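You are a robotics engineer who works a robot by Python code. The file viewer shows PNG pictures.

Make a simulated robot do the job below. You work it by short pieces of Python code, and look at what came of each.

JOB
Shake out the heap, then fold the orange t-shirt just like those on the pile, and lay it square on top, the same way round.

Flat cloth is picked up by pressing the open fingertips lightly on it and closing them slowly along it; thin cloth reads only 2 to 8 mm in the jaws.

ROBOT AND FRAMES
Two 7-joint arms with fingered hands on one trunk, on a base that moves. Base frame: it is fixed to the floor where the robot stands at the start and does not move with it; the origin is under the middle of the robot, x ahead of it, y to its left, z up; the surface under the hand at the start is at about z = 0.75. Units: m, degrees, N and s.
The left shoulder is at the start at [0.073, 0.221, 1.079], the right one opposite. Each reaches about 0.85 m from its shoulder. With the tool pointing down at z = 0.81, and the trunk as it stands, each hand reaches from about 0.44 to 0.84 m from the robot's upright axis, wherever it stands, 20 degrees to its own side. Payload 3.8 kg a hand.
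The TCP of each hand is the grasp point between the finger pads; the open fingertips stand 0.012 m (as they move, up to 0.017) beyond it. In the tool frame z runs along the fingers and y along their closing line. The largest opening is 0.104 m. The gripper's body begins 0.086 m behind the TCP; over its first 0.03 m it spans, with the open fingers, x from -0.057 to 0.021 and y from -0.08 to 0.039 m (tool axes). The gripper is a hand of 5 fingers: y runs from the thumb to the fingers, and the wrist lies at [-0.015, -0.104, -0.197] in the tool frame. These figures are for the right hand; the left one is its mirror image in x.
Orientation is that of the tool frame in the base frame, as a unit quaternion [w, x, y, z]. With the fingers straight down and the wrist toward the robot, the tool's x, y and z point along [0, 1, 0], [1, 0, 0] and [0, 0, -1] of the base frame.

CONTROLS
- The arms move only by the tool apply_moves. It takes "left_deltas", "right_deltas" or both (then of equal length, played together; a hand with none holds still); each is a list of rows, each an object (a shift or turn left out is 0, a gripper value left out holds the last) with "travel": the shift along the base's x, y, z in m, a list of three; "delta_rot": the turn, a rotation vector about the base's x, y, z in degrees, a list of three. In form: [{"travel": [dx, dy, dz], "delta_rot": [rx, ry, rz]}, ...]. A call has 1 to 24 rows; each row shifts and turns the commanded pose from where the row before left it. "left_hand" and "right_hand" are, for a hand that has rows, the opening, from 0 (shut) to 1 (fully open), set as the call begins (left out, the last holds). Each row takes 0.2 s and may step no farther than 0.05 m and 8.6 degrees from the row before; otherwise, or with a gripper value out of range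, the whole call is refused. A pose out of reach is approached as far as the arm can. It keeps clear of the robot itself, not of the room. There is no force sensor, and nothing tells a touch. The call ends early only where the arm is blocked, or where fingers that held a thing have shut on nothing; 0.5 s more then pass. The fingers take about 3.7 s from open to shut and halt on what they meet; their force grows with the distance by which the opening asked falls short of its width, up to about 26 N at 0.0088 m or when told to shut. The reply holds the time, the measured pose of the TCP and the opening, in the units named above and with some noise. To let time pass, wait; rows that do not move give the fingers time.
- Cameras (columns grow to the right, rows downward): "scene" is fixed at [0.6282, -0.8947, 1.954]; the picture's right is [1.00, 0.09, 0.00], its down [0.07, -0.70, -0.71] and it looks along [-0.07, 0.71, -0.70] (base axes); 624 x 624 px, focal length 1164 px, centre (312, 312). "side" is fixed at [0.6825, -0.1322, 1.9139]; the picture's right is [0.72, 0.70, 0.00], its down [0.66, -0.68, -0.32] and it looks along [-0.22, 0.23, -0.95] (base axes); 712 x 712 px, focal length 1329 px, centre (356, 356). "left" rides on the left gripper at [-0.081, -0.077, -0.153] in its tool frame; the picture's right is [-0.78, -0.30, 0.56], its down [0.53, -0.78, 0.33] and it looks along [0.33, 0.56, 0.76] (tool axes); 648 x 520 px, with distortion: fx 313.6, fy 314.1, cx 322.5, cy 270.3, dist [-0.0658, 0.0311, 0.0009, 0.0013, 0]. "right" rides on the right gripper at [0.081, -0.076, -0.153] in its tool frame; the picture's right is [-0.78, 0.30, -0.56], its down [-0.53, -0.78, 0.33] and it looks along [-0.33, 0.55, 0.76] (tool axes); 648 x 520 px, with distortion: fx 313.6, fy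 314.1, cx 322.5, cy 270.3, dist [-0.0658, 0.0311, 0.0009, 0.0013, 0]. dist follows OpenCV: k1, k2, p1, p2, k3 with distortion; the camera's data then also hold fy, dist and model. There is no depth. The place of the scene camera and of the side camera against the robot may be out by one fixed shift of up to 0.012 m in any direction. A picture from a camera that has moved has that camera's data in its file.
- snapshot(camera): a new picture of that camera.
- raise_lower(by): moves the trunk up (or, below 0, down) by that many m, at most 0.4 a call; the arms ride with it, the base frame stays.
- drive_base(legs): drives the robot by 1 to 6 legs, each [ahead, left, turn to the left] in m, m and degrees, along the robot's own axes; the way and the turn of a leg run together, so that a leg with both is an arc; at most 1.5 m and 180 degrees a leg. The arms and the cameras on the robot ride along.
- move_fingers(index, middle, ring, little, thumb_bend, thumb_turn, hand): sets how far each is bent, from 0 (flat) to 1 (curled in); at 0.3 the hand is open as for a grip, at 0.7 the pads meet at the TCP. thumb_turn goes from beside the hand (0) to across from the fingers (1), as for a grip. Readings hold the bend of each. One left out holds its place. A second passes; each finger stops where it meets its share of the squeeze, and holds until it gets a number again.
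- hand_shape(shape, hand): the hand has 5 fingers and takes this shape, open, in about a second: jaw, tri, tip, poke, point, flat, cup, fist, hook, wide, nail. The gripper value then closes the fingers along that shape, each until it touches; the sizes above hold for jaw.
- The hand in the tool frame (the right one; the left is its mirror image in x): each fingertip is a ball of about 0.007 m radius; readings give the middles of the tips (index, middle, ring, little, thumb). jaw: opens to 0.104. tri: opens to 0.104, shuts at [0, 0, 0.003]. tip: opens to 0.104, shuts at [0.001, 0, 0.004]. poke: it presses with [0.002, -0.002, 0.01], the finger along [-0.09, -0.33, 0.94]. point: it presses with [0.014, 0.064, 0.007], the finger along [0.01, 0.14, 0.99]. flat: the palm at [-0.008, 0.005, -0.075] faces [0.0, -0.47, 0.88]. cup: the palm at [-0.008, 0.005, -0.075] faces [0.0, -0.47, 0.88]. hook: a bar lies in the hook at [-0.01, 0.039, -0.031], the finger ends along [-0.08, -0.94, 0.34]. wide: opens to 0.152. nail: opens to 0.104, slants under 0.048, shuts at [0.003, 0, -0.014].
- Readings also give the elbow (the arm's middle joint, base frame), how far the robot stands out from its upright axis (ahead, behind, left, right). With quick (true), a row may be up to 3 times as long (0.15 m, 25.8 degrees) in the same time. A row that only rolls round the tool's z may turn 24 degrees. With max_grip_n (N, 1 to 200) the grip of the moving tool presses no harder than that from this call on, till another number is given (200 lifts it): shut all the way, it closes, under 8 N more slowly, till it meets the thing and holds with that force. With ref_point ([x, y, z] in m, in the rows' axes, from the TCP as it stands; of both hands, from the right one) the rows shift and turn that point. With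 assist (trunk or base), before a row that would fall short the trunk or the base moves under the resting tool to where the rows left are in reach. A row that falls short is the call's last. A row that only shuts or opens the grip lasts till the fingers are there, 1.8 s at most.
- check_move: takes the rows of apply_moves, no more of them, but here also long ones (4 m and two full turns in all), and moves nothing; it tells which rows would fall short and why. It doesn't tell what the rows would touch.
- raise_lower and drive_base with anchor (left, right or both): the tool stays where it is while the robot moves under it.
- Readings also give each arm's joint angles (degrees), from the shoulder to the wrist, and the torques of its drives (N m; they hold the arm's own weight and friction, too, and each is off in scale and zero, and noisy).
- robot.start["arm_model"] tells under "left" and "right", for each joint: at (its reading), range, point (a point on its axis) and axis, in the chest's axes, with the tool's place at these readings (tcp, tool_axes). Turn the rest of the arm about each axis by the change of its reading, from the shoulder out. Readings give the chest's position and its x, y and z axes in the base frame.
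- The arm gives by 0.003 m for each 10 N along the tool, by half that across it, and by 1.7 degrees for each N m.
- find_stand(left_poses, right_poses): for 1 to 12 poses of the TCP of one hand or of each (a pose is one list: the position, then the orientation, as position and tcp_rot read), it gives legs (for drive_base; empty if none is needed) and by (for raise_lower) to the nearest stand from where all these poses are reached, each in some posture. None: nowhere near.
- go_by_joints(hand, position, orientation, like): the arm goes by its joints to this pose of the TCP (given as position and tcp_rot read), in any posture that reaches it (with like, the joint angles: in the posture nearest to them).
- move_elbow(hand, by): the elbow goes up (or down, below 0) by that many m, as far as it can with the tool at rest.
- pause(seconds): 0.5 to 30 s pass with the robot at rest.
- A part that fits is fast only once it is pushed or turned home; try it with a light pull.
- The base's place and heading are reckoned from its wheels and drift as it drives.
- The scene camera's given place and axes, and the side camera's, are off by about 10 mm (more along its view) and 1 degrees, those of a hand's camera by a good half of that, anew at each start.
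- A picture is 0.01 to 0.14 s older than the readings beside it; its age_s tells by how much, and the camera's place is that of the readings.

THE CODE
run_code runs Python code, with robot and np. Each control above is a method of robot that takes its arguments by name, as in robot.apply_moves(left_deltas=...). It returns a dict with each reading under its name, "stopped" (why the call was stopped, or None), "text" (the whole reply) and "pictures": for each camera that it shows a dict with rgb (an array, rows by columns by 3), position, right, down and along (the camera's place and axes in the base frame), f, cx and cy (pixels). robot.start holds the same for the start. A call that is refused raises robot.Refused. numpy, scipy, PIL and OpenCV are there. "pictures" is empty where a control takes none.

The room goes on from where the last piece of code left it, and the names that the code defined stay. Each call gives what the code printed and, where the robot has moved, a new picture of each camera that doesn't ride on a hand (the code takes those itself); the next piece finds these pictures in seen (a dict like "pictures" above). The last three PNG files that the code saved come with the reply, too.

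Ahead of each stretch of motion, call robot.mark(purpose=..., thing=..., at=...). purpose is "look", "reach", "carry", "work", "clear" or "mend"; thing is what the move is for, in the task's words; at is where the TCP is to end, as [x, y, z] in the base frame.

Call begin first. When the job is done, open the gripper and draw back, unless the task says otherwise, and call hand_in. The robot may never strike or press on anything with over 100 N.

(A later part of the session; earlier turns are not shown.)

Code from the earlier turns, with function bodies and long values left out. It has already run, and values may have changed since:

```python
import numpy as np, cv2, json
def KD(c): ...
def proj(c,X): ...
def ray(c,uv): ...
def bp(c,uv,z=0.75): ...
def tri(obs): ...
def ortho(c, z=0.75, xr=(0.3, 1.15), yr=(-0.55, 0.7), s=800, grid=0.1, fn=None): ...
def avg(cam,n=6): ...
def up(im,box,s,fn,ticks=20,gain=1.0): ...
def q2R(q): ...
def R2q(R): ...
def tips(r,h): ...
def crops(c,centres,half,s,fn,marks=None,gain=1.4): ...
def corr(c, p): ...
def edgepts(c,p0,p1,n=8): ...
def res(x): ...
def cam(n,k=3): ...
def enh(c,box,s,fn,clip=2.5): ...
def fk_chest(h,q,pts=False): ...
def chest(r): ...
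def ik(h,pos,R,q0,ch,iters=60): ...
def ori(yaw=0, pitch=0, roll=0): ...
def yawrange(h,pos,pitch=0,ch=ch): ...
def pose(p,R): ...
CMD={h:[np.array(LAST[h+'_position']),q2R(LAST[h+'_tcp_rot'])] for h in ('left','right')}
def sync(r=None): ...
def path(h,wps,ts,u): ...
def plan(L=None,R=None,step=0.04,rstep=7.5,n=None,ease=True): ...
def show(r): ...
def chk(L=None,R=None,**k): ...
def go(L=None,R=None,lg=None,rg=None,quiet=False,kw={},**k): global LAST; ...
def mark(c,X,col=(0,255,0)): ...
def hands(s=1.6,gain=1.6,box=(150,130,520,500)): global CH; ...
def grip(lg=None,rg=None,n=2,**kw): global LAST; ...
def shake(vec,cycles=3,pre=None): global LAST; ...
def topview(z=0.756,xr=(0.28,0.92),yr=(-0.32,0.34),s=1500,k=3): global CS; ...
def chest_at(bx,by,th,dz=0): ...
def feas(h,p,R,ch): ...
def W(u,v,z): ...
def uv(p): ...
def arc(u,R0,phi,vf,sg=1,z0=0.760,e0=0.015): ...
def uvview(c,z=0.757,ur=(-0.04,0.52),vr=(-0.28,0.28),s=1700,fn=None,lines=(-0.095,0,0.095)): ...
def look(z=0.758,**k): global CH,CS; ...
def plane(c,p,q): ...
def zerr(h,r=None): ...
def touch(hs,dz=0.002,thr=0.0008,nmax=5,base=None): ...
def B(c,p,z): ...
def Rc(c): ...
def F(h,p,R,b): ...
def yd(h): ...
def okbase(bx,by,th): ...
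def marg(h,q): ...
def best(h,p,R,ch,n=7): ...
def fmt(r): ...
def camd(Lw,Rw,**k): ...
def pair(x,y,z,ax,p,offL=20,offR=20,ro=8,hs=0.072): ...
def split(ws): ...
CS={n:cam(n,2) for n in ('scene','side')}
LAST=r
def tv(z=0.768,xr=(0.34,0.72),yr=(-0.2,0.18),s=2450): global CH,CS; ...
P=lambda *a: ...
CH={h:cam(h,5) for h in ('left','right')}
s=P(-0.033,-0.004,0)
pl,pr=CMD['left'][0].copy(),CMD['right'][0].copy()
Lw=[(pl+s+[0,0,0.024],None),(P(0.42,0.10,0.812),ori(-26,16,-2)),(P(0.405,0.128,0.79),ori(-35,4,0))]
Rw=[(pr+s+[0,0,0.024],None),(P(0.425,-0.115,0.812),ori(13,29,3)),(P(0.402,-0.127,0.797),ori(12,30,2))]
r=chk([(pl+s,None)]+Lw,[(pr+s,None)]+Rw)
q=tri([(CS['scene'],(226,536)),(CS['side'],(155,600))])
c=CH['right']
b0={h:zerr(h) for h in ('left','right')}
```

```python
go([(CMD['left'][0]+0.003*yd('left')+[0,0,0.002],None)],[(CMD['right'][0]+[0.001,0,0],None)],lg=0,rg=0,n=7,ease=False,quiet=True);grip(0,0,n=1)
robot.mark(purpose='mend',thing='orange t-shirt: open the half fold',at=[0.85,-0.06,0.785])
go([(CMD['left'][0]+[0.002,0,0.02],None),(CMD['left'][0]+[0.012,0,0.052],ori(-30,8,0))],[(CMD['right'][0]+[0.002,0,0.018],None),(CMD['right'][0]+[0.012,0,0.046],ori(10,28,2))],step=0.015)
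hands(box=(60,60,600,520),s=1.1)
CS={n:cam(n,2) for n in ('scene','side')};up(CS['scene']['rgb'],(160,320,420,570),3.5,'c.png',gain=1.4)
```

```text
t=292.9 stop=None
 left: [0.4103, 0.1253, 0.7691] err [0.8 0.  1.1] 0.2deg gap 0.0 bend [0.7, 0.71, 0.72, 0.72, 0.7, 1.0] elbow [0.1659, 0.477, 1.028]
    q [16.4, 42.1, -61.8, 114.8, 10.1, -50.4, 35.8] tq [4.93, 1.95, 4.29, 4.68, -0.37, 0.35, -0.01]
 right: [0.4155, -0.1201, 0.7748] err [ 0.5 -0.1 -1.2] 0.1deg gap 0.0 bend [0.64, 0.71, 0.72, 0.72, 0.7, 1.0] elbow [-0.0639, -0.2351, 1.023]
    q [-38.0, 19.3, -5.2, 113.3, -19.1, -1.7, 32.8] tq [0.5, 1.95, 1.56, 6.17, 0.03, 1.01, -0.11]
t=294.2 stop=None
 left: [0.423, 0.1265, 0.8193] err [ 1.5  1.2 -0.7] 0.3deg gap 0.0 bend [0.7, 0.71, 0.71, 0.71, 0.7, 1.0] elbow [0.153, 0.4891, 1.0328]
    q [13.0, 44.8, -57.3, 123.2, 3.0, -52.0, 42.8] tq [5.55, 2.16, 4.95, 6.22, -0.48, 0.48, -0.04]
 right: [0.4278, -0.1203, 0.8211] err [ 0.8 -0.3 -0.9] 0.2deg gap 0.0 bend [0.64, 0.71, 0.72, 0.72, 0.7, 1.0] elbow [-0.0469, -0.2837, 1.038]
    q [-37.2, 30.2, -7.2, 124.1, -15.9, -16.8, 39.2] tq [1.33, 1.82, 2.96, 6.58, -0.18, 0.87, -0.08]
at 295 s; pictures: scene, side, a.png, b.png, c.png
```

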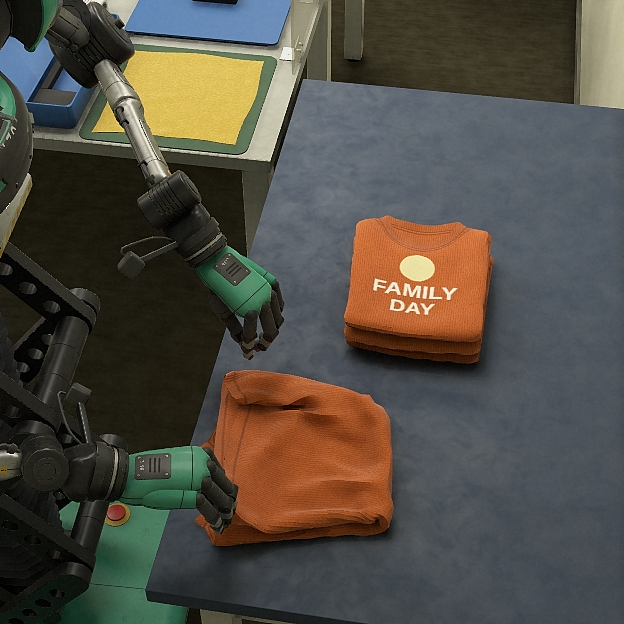

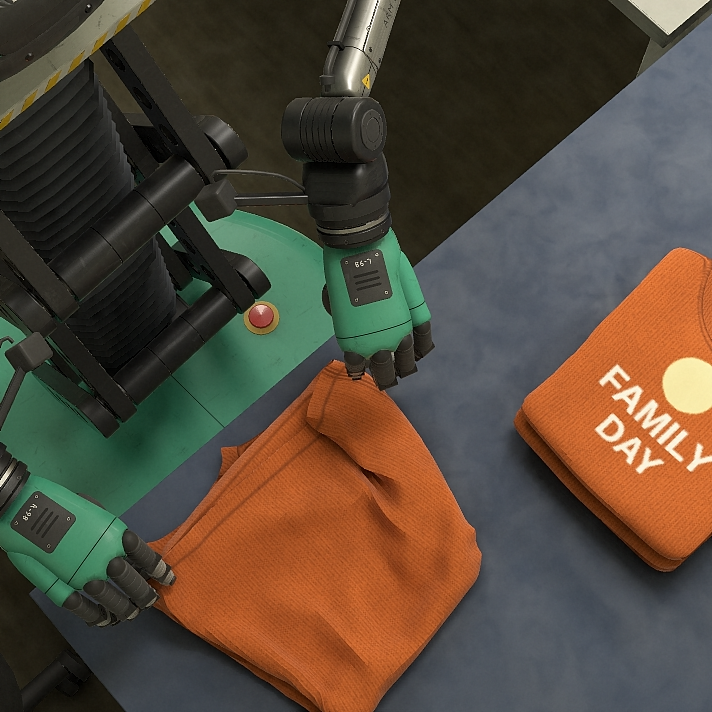

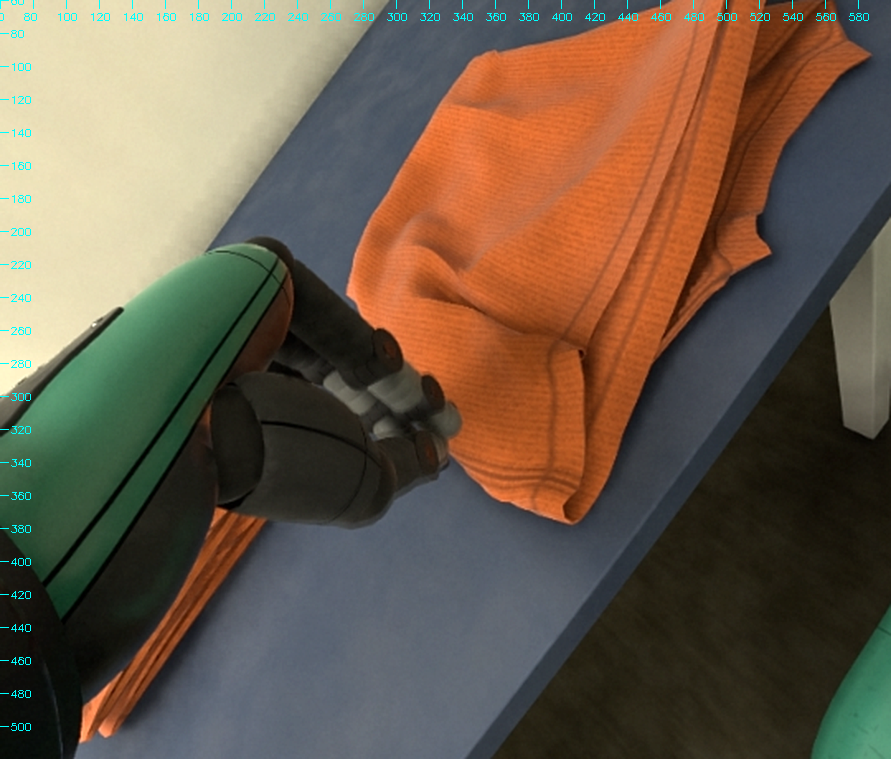

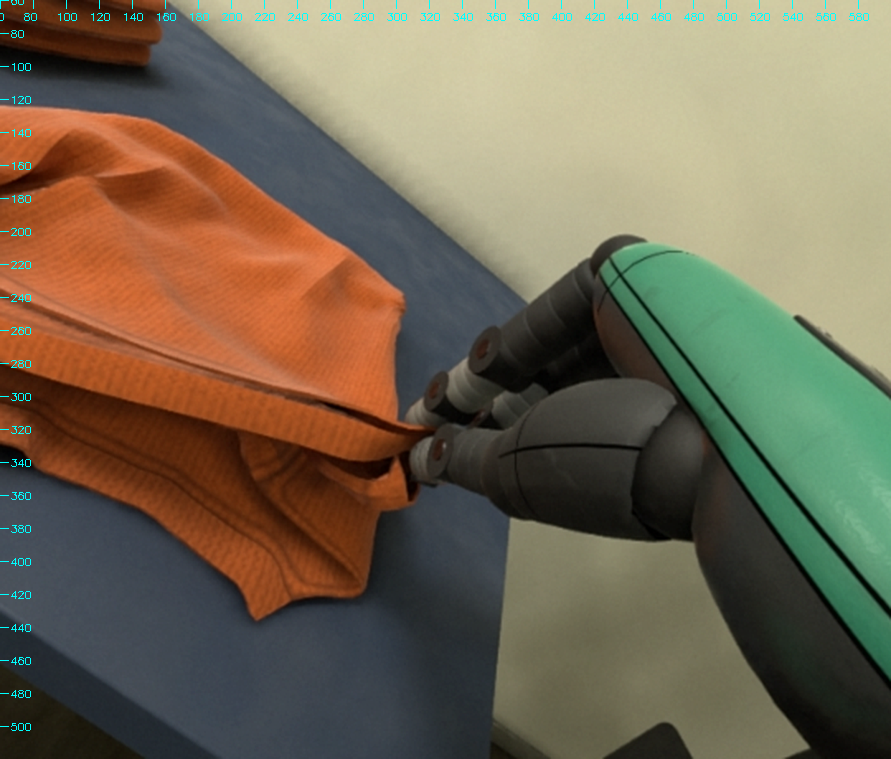

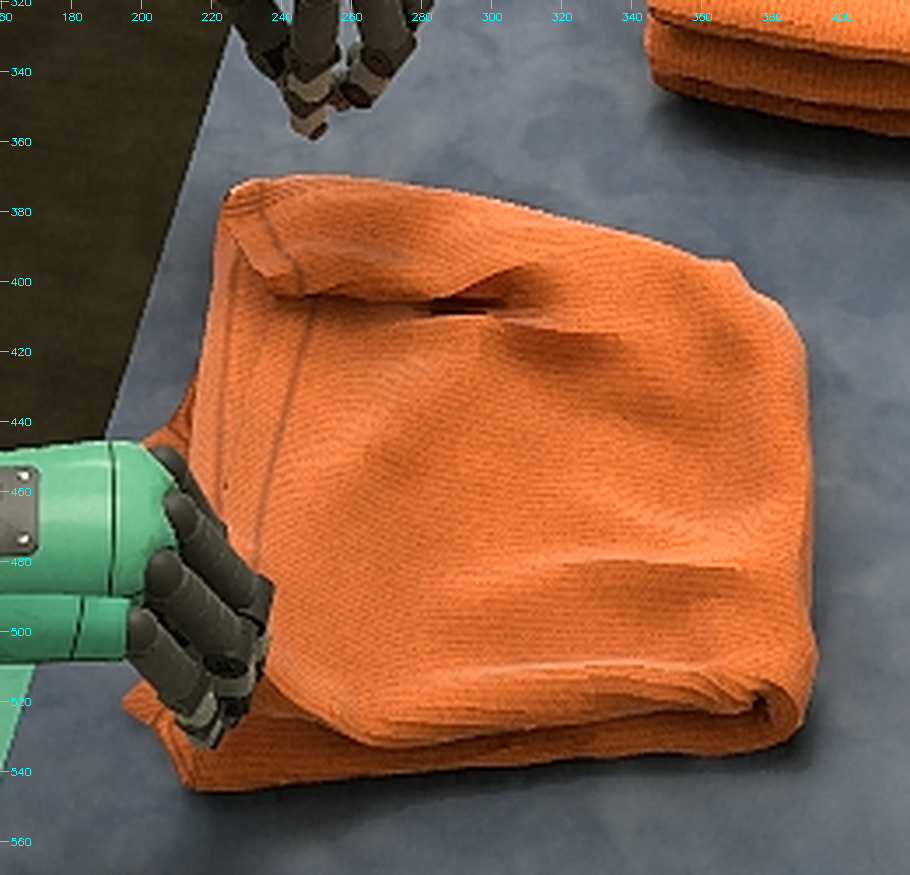

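```python
ortho(CH['left'],0.762,(0.35,0.53),(0.02,0.2),s=5000,grid=0.02,fn='a.png')
ortho(CS['scene'],0.762,(0.35,0.53),(0.02,0.2),s=5000,grid=0.02,fn='b.png')
print(tri([(CH['left'],(408,376)),(CS['scene'],(224,376)),(CS['side'],(333,362))]))
print(tri([(CH['left'],(413,269)),(CS['scene'],(238,402)),(CS['side'],(310,422))]))
```

```text
(array([0.3898093 , 0.12591774, 0.75820441]), [0.0029, 0.0017, 0.0016])
(array([0.41895475, 0.06603412, 0.7788539 ]), [0.004, 0.0012, 0.003])
at 295 s; pictures: a.png, b.png
```

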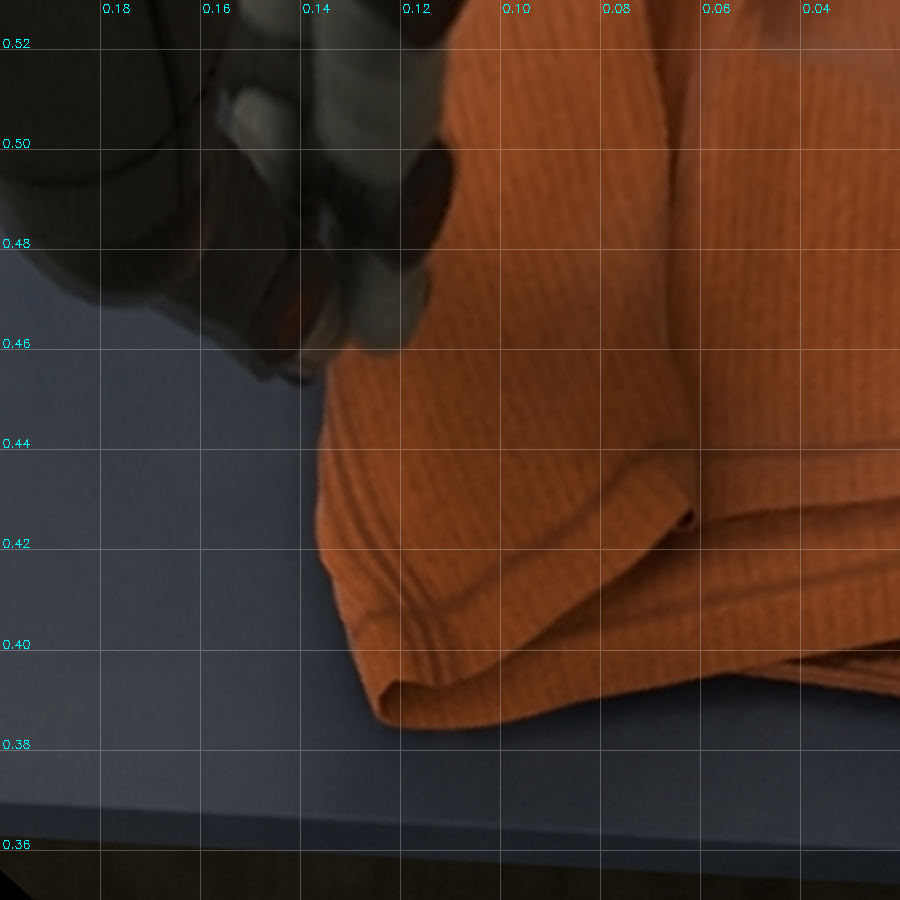

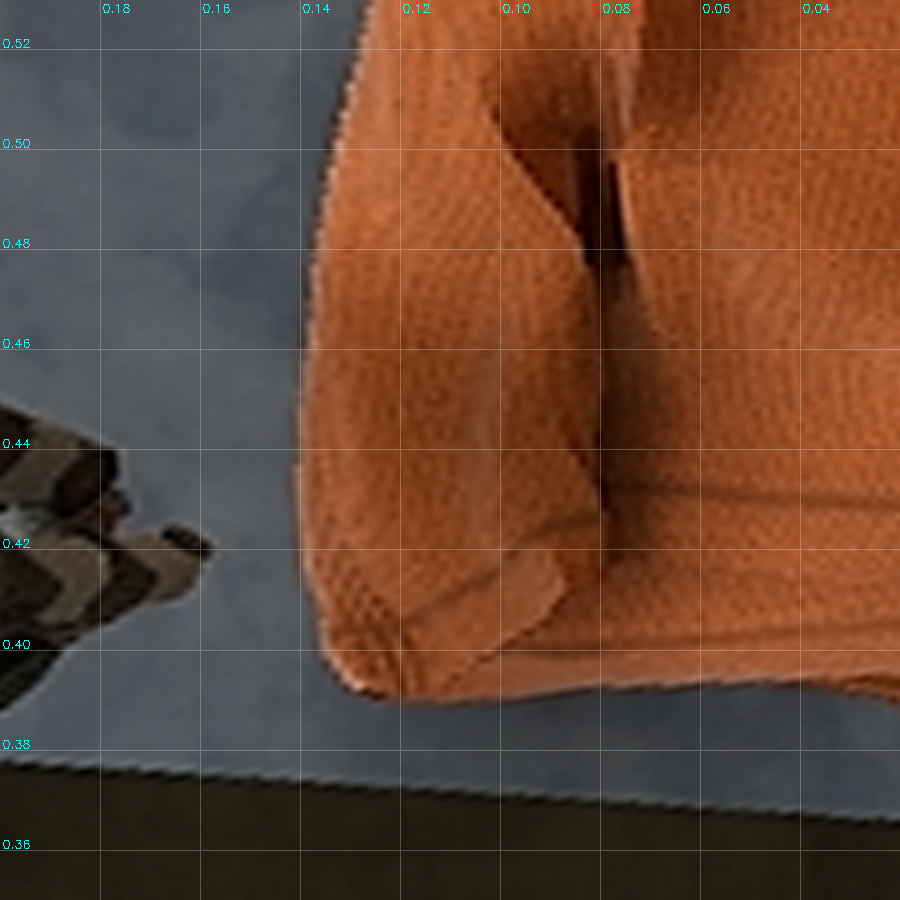

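```python
RL=ori(-70,8,0)
Lw=[(P(0.408,0.134,0.795),ori(-62,8,0)),(P(0.405,0.135,0.773),RL)]
r=chk(Lw,None);assert 'every row is in reach' in r['text']
robot.mark(purpose='mend',thing='left hem corner of the orange t-shirt, missed once',at=[0.405,0.135,0.768])
go(Lw,None,lg=0.33,step=0.02,quiet=True)
b0={'left':zerr('left')};print(b0,LAST['left_joint torques'],LAST['left_finger_gap'])
touch(['left'],dz=0.002,nmax=4,base=b0,thr=0.0012)
print(np.round(tips(LAST,'left'),4).tolist())
CH['left']=cam('left',3);up(CH['left']['rgb'],(200,200,460,450),3.5,'a.png',gain=1.7)
```

```text
6 rows: every row is in reach
left fingertips at the last pose, as now bent (base frame): [[0.401, 0.13, 0.769], [0.419, 0.135, 0.769], [0.432, 0.142, 0.773], [0.447, 0.146, 0.785], [0.406, 0.14, 0.77]]
{'left': np.float64(-0.000500000000000056)} [6.88, 2.8, 6.24, 4.51, 0.11, 0.6, 0.01] 0.0329
left 0.771 0.6 [7.18, 2.71, 6.1, 4.22, 0.05, 0.68, 0.04] [0.57, 0.57, 0.57, 0.57, 0.58, 1.0]
left 0.769 0.5 [6.57, 2.86, 5.91, 4.12, 0.1, 0.62, -0.02] [0.57, 0.57, 0.57, 0.57, 0.58, 1.0]
left 0.767 2.1 [6.43, 2.77, 4.92, 3.33, -0.07, 0.24, 0.01] [0.57, 0.57, 0.57, 0.57, 0.58, 1.0]
[[0.4089, 0.1105, 0.7676], [0.4242, 0.1166, 0.7679], [0.4405, 0.1222, 0.7728], [0.4539, 0.1264, 0.7847], [0.3985, 0.1591, 0.7622]]
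at 299 s; pictures: scene, side, a.png
```

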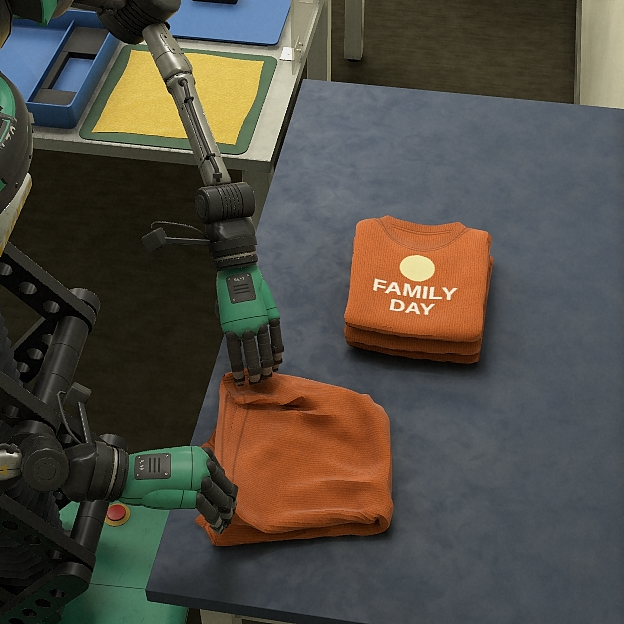

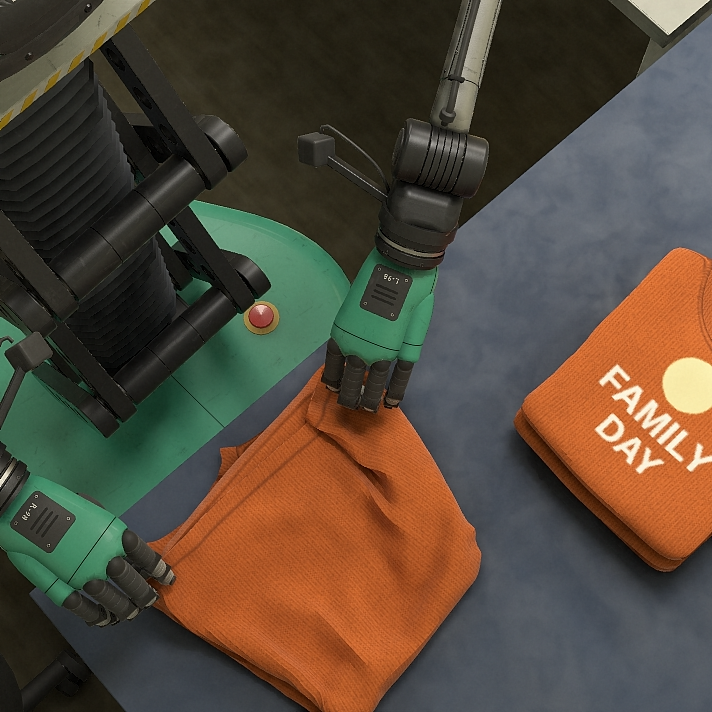

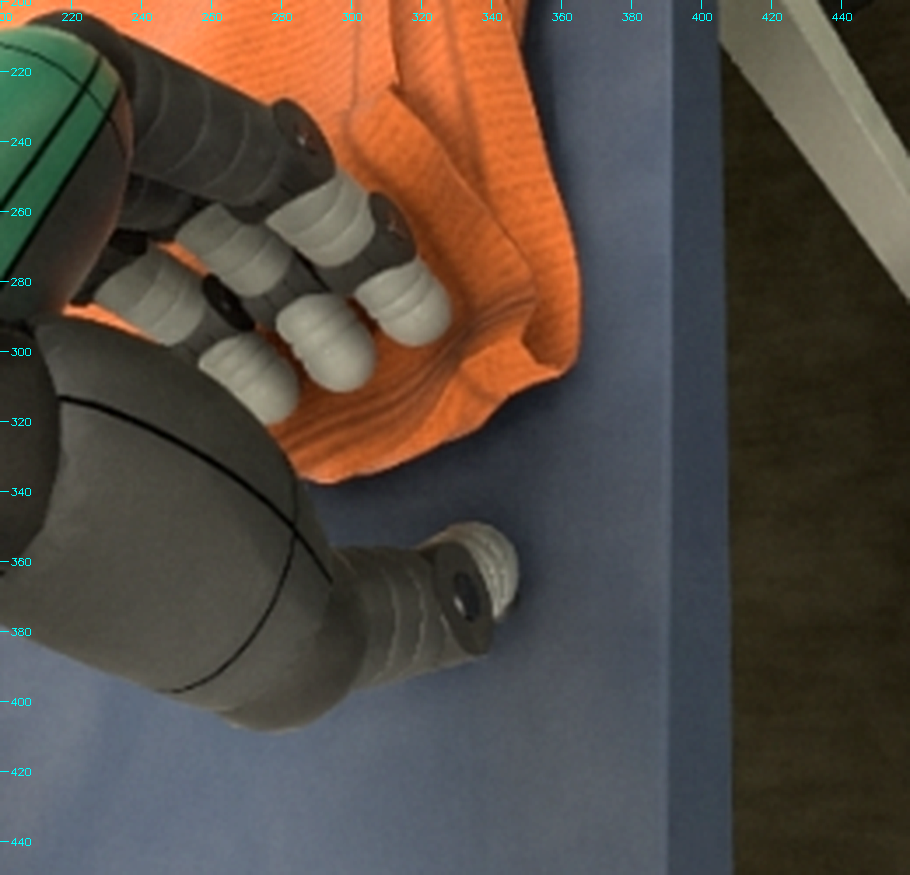

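```python
go([(CMD['left'][0]+0.008*yd('left')-[0,0,0.002],ori(-70,6,0))],None,lg=0,n=7,ease=False,quiet=True);grip(0,None,n=1)
robot.mark(purpose='mend',thing='orange t-shirt: open the half fold',at=[0.85,-0.06,0.785])
go([(CMD['left'][0]+[0.002,0,0.02],None),(CMD['left'][0]+[0.014,0,0.056],ori(-60,8,0))],None,step=0.015)
hands(box=(60,60,600,520),s=1.1)
CS={n:cam(n,2) for n in ('scene','side')};up(CS['scene']['rgb'],(160,320,420,570),3.5,'c.png',gain=1.4)
```

```text
t=301.1 stop=None
 left: [0.4099, 0.1274, 0.7685] err [ 2.2 -0.1  3.5] 0.5deg gap 0.0 bend [0.69, 0.71, 0.72, 0.72, 0.7, 1.0] elbow [0.2289, 0.508, 1.0911]
    q [41.3, 50.7, -84.0, 107.3, 57.9, -25.7, -14.4] tq [4.79, 3.56, 3.43, 2.65, -0.11, -0.34, -0.02]
 right: [0.4275, -0.1201, 0.821] err [ 0.5 -0.1 -1. ] 0.2deg gap 0.0 bend [0.64, 0.71, 0.72, 0.72, 0.7, 1.0] elbow [-0.0469, -0.2837, 1.038]
    q [-37.2, 30.1, -7.2, 124.0, -15.9, -16.7, 39.2] tq [1.68, 2.55, 2.66, 6.55, -0.16, 0.95, -0.05]
t=302.5 stop=None
 left: [0.4228, 0.128, 0.821] err [ 1.1  0.5 -0. ] 0.4deg gap 0.0 bend [0.68, 0.71, 0.72, 0.72, 0.7, 1.0] elbow [0.211, 0.5219, 1.096]
    q [36.7, 54.4, -74.7, 117.1, 43.3, -32.0, 6.2] tq [7.31, 3.31, 6.72, 4.46, -0.03, 0.67, -0.04]
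 right: [0.4278, -0.1202, 0.821] err [ 0.8 -0.2 -1. ] 0.2deg gap 0.0 bend [0.64, 0.71, 0.72, 0.72, 0.7, 1.0] elbow [-0.0469, -0.2837, 1.038]
    q [-37.2, 30.1, -7.2, 124.0, -15.9, -16.7, 39.2] tq [1.69, 1.79, 2.75, 6.65, -0.14, 0.92, -0.09]
at 303 s; pictures: scene, side, a.png, b.png, c.png
```

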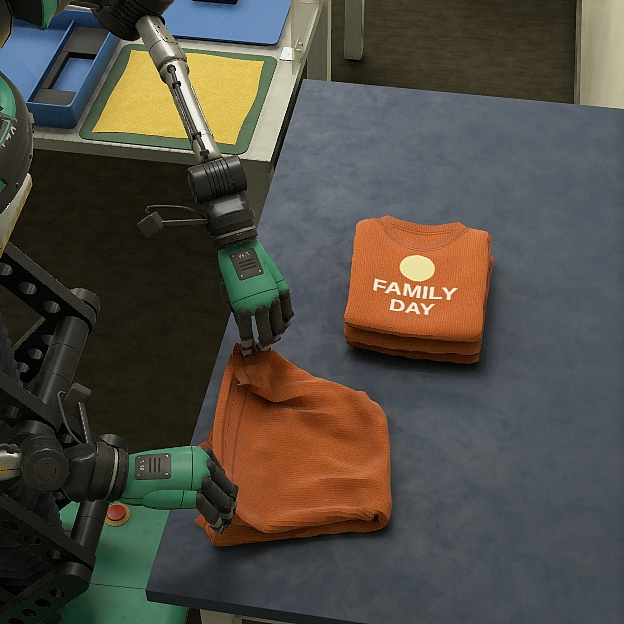

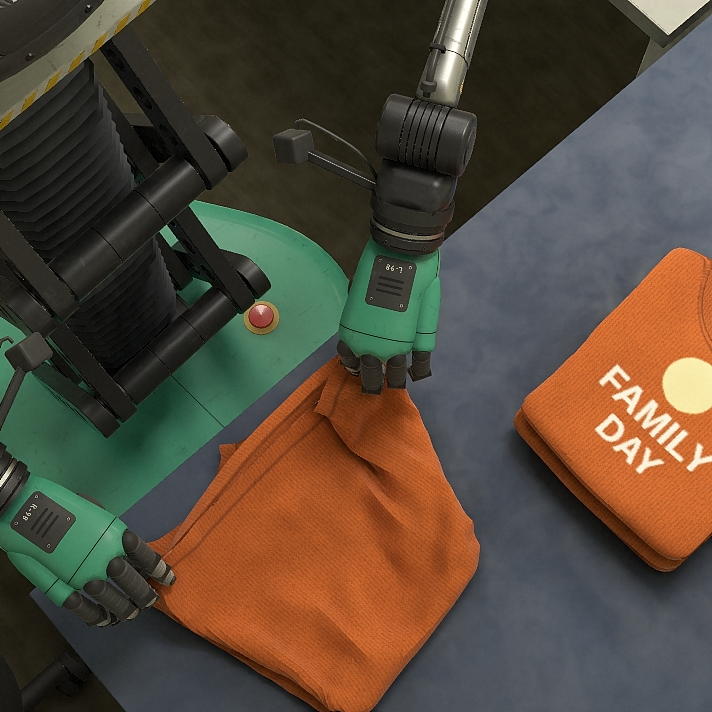

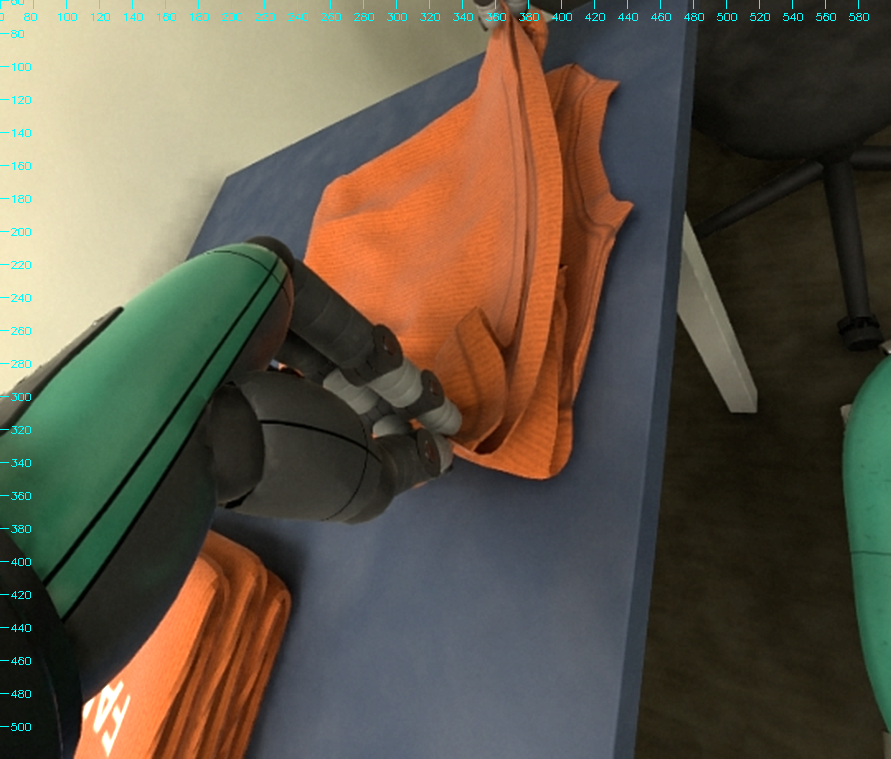

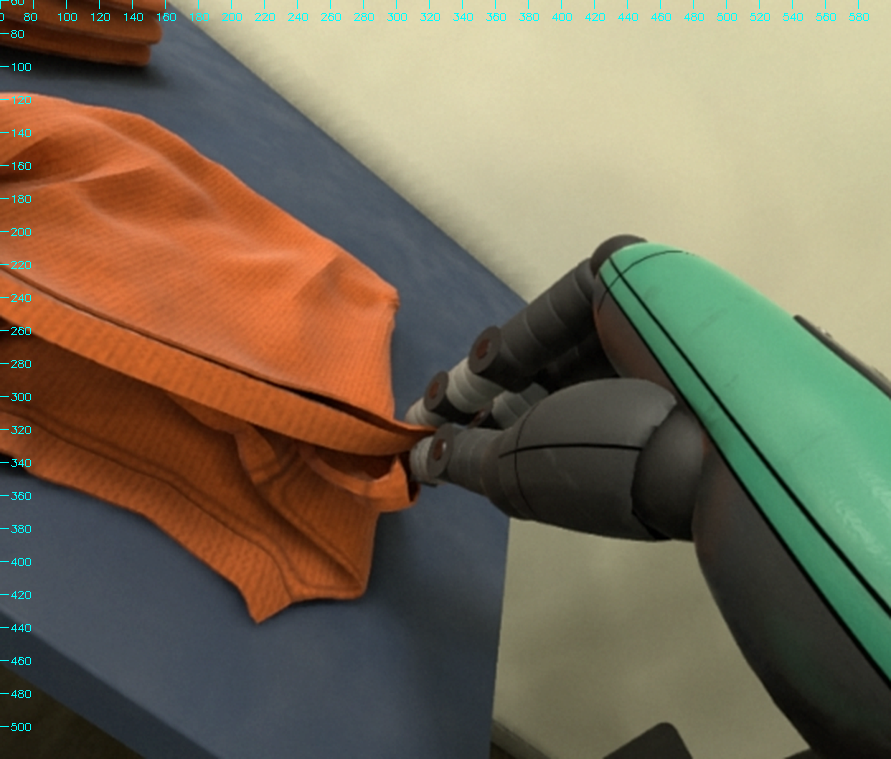

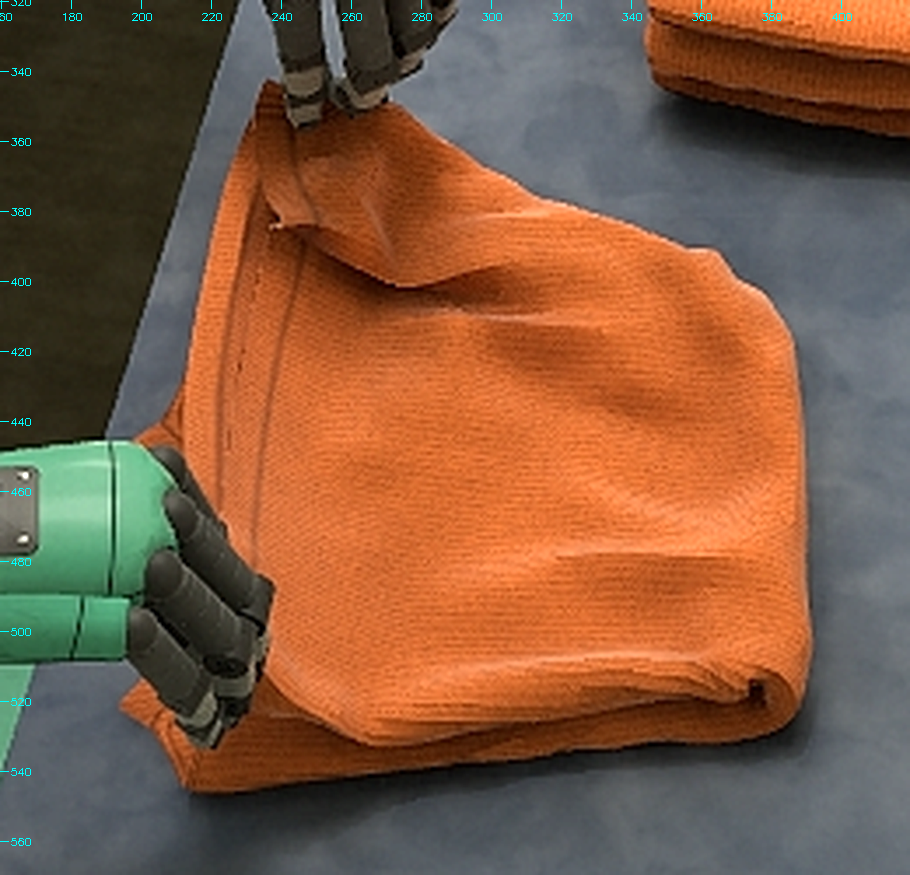

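```python
Lw=[(P(0.46,0.132,0.875),ori(-56,8,0)),(P(0.52,0.134,0.925),ori(-52,8,0)),(P(0.60,0.132,0.95),ori(-48,8,2))]
Rw=[(P(0.465,-0.122,0.875),ori(10,22,2)),(P(0.525,-0.124,0.925),ori(10,15,2)),(P(0.605,-0.126,0.95),ori(12,8,2))]
r=chk(Lw,Rw);assert 'every row is in reach' in r['text']
go(Lw,Rw,step=0.025,quiet=True)
r=robot.raise_lower(by=-0.16,anchor='both');LAST=r;sync(r);print(r['stopped'])
r=robot.drive_base(legs=[[0.046,0.02,0]]);LAST=r;sync(r);print(r['stopped'],r['robot x, y, heading'],r['stands out'],r['trunk travel left (down, up)']);show(r)
tv(0.762,xr=(0.34,0.9),yr=(-0.26,0.26),s=1750)
```

```text
6 rows: every row is in reach
left fingertips at the last pose, as now bent (base frame): [[0.6, 0.123, 0.945], [0.612, 0.138, 0.946], [0.621, 0.152, 0.95], [0.633, 0.161, 0.964], [0.599, 0.138, 0.946]]
right fingertips at the last pose, as now bent (base frame): [[0.614, -0.117, 0.945], [0.61, -0.139, 0.945], [0.612, -0.154, 0.947], [0.614, -0.168, 0.96], [0.602, -0.127, 0.945]]
None
None [0.1146, 0.0978, -0.4] [0.58, 0.38, 0.49, 0.5] [-0.165, 0.291]
t=310.8 stop=None
 left: [0.6467, 0.1519, 0.95] err [0. 0. 0.] 0.0deg gap 0.0 bend [0.68, 0.71, 0.72, 0.72, 0.7, 1.0] elbow [0.4011, 0.5111, 1.004]
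    q [78.3, 45.2, -53.6, 115.2, 68.7, -70.4, 14.0] tq [11.1, 0.98, 8.47, 1.56, -0.37, 0.75, 0.0]
 right: [0.6515, -0.1069, 0.9499] err [0. 0. 0.] 0.0deg gap 0.0 bend [0.64, 0.71, 0.72, 0.72, 0.7, 1.0] elbow [0.334, -0.3229, 0.9229]
    q [47.8, 45.0, -15.6, 124.1, 47.9, -90.6, 26.8] tq [12.12, 3.76, 5.63, 2.44, -0.35, 0.97, -0.09]
at 312 s; pictures: scene, side, a.png, b.png, c.png
```

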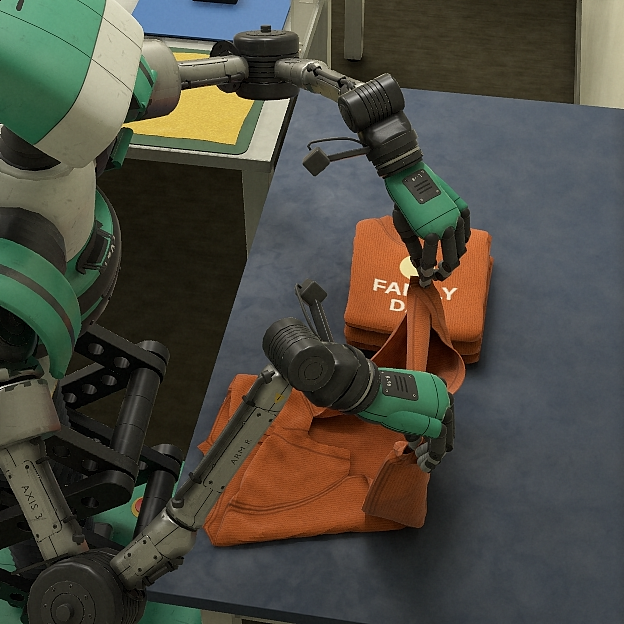

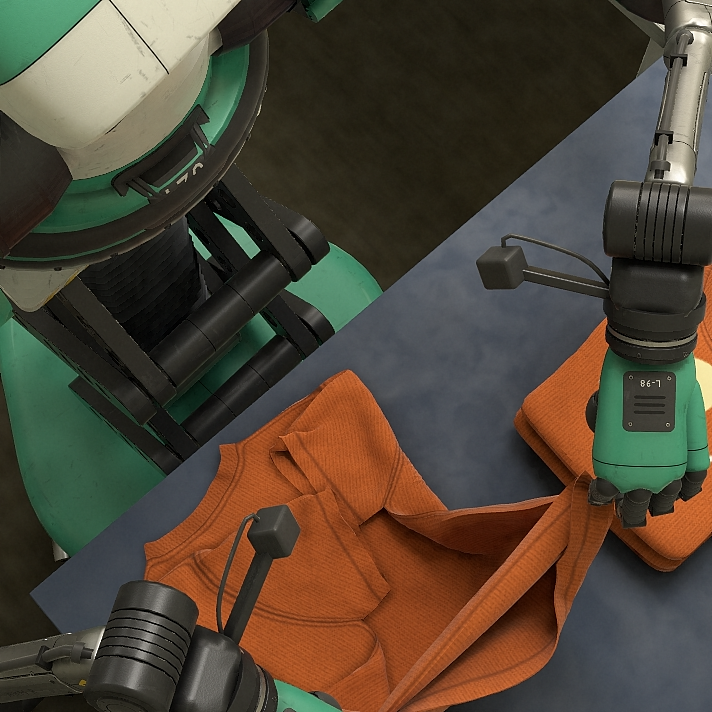

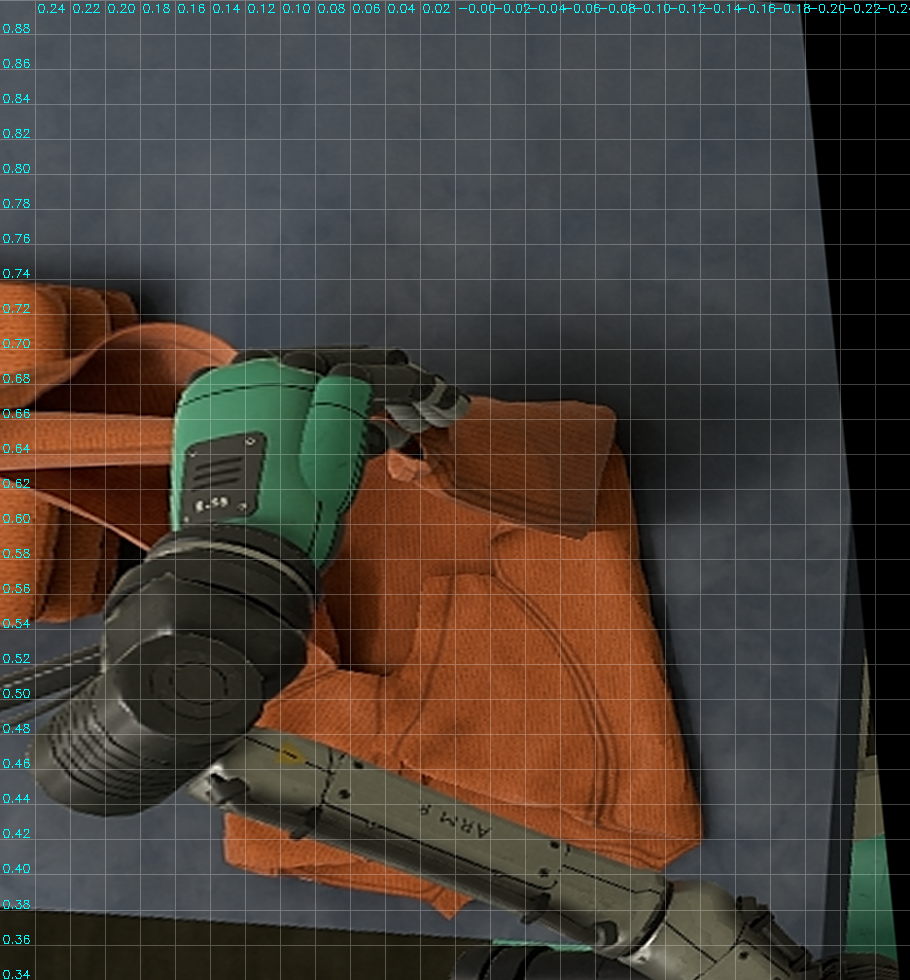

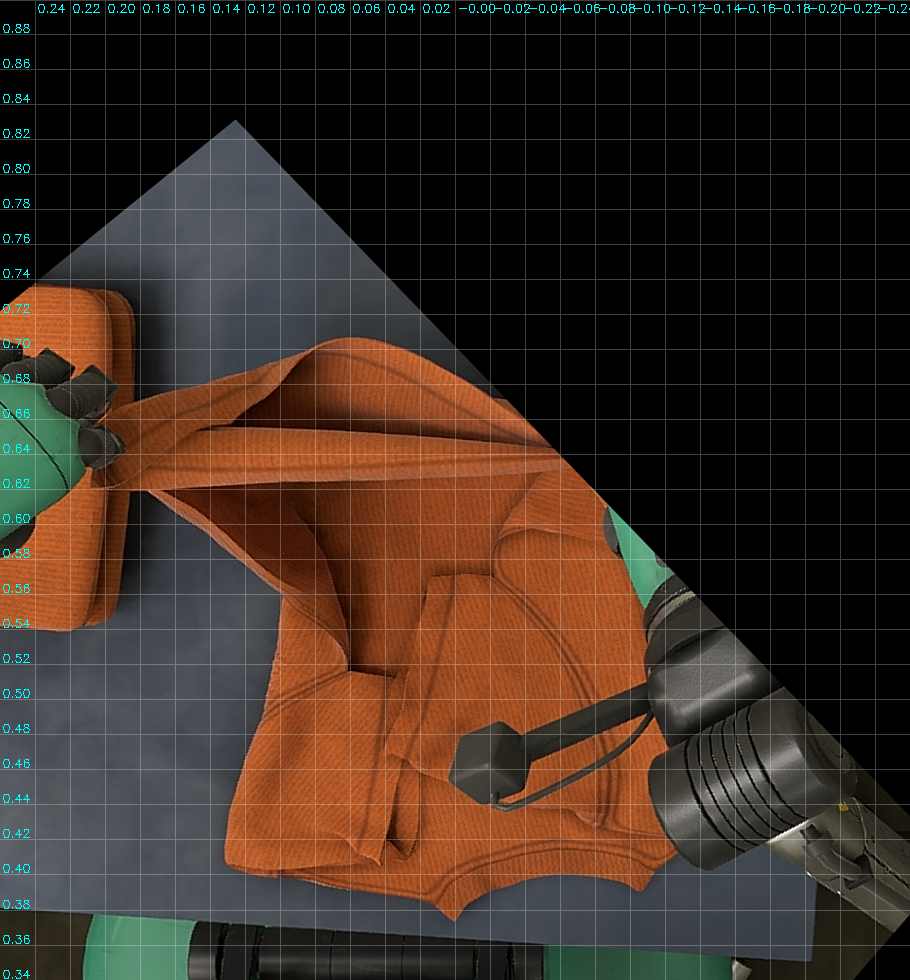

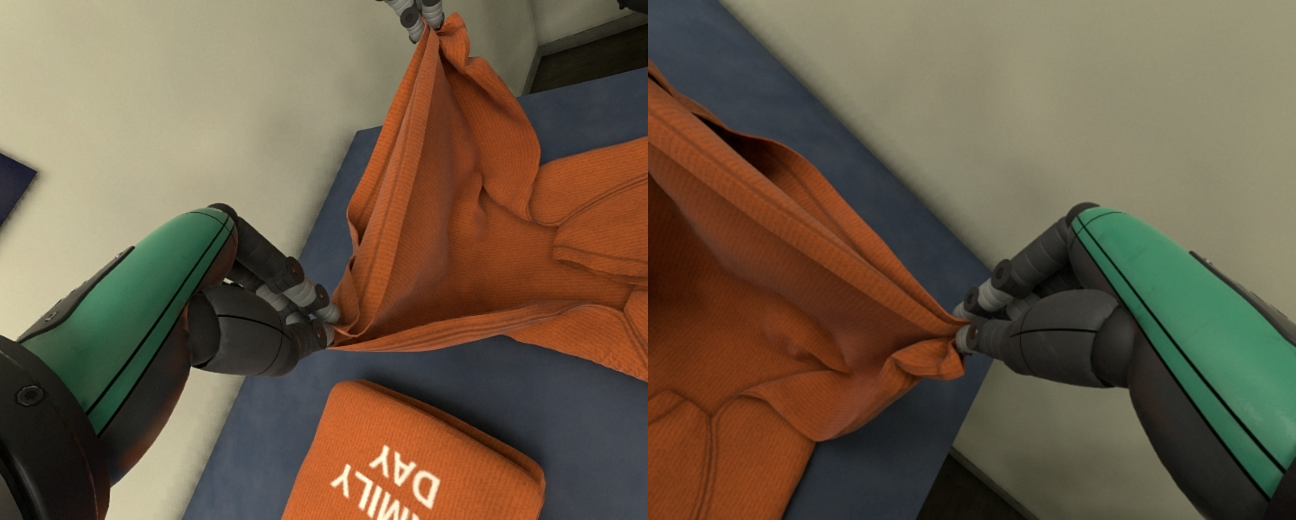

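```python
Lw=[(W(0.345,0.130,0.925),ori(-46,8,6)),(W(0.40,0.127,0.867),ori(-44,8,8)),(W(0.435,0.125,0.815),ori(-42,8,10)),(W(0.452,0.125,0.778),ori(-40,8,10))]
Rw=[(W(0.35,-0.128,0.925),ori(12,4,2)),(W(0.408,-0.131,0.867),ori(12,3,2)),(W(0.443,-0.133,0.815),ori(12,4,2)),(W(0.460,-0.133,0.778),ori(12,6,2))]
r=chk(Lw,Rw);assert 'every row is in reach' in r['text']
go(Lw,Rw,step=0.02)
look(0.76)
```

```text
8 rows: every row is in reach
left fingertips at the last pose, as now bent (base frame): [[0.811, 0.145, 0.772], [0.821, 0.16, 0.776], [0.827, 0.175, 0.782], [0.836, 0.184, 0.798], [0.808, 0.158, 0.774]]
right fingertips at the last pose, as now bent (base frame): [[0.864, -0.091, 0.773], [0.861, -0.113, 0.773], [0.864, -0.128, 0.776], [0.866, -0.142, 0.788], [0.854, -0.101, 0.773]]
t=315.9 stop=None
 left: [0.8101, 0.1531, 0.7771] err [-0.8  0.2 -0.9] 0.3deg gap 0.0 bend [0.68, 0.71, 0.72, 0.72, 0.7, 1.0] elbow [0.4368, 0.422, 0.9551]
    q [73.2, 25.6, -64.6, 74.0, 49.2, -48.6, 3.6] tq [14.13, 0.7, 7.84, 3.8, -0.35, 0.81, 0.06]
 right: [0.8579, -0.1008, 0.7777] err [ 0.1  0.1 -0.3] 0.3deg gap 0.0 bend [0.64, 0.71, 0.72, 0.72, 0.7, 1.0] elbow [0.4209, -0.2141, 0.925]
    q [63.7, 21.4, -32.0, 61.0, 37.9, -57.8, 3.3] tq [18.81, 1.81, 4.4, 5.67, -0.12, 1.04, -0.05]
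at 316 s; pictures: scene, side, a.png, b.png, c.png
```

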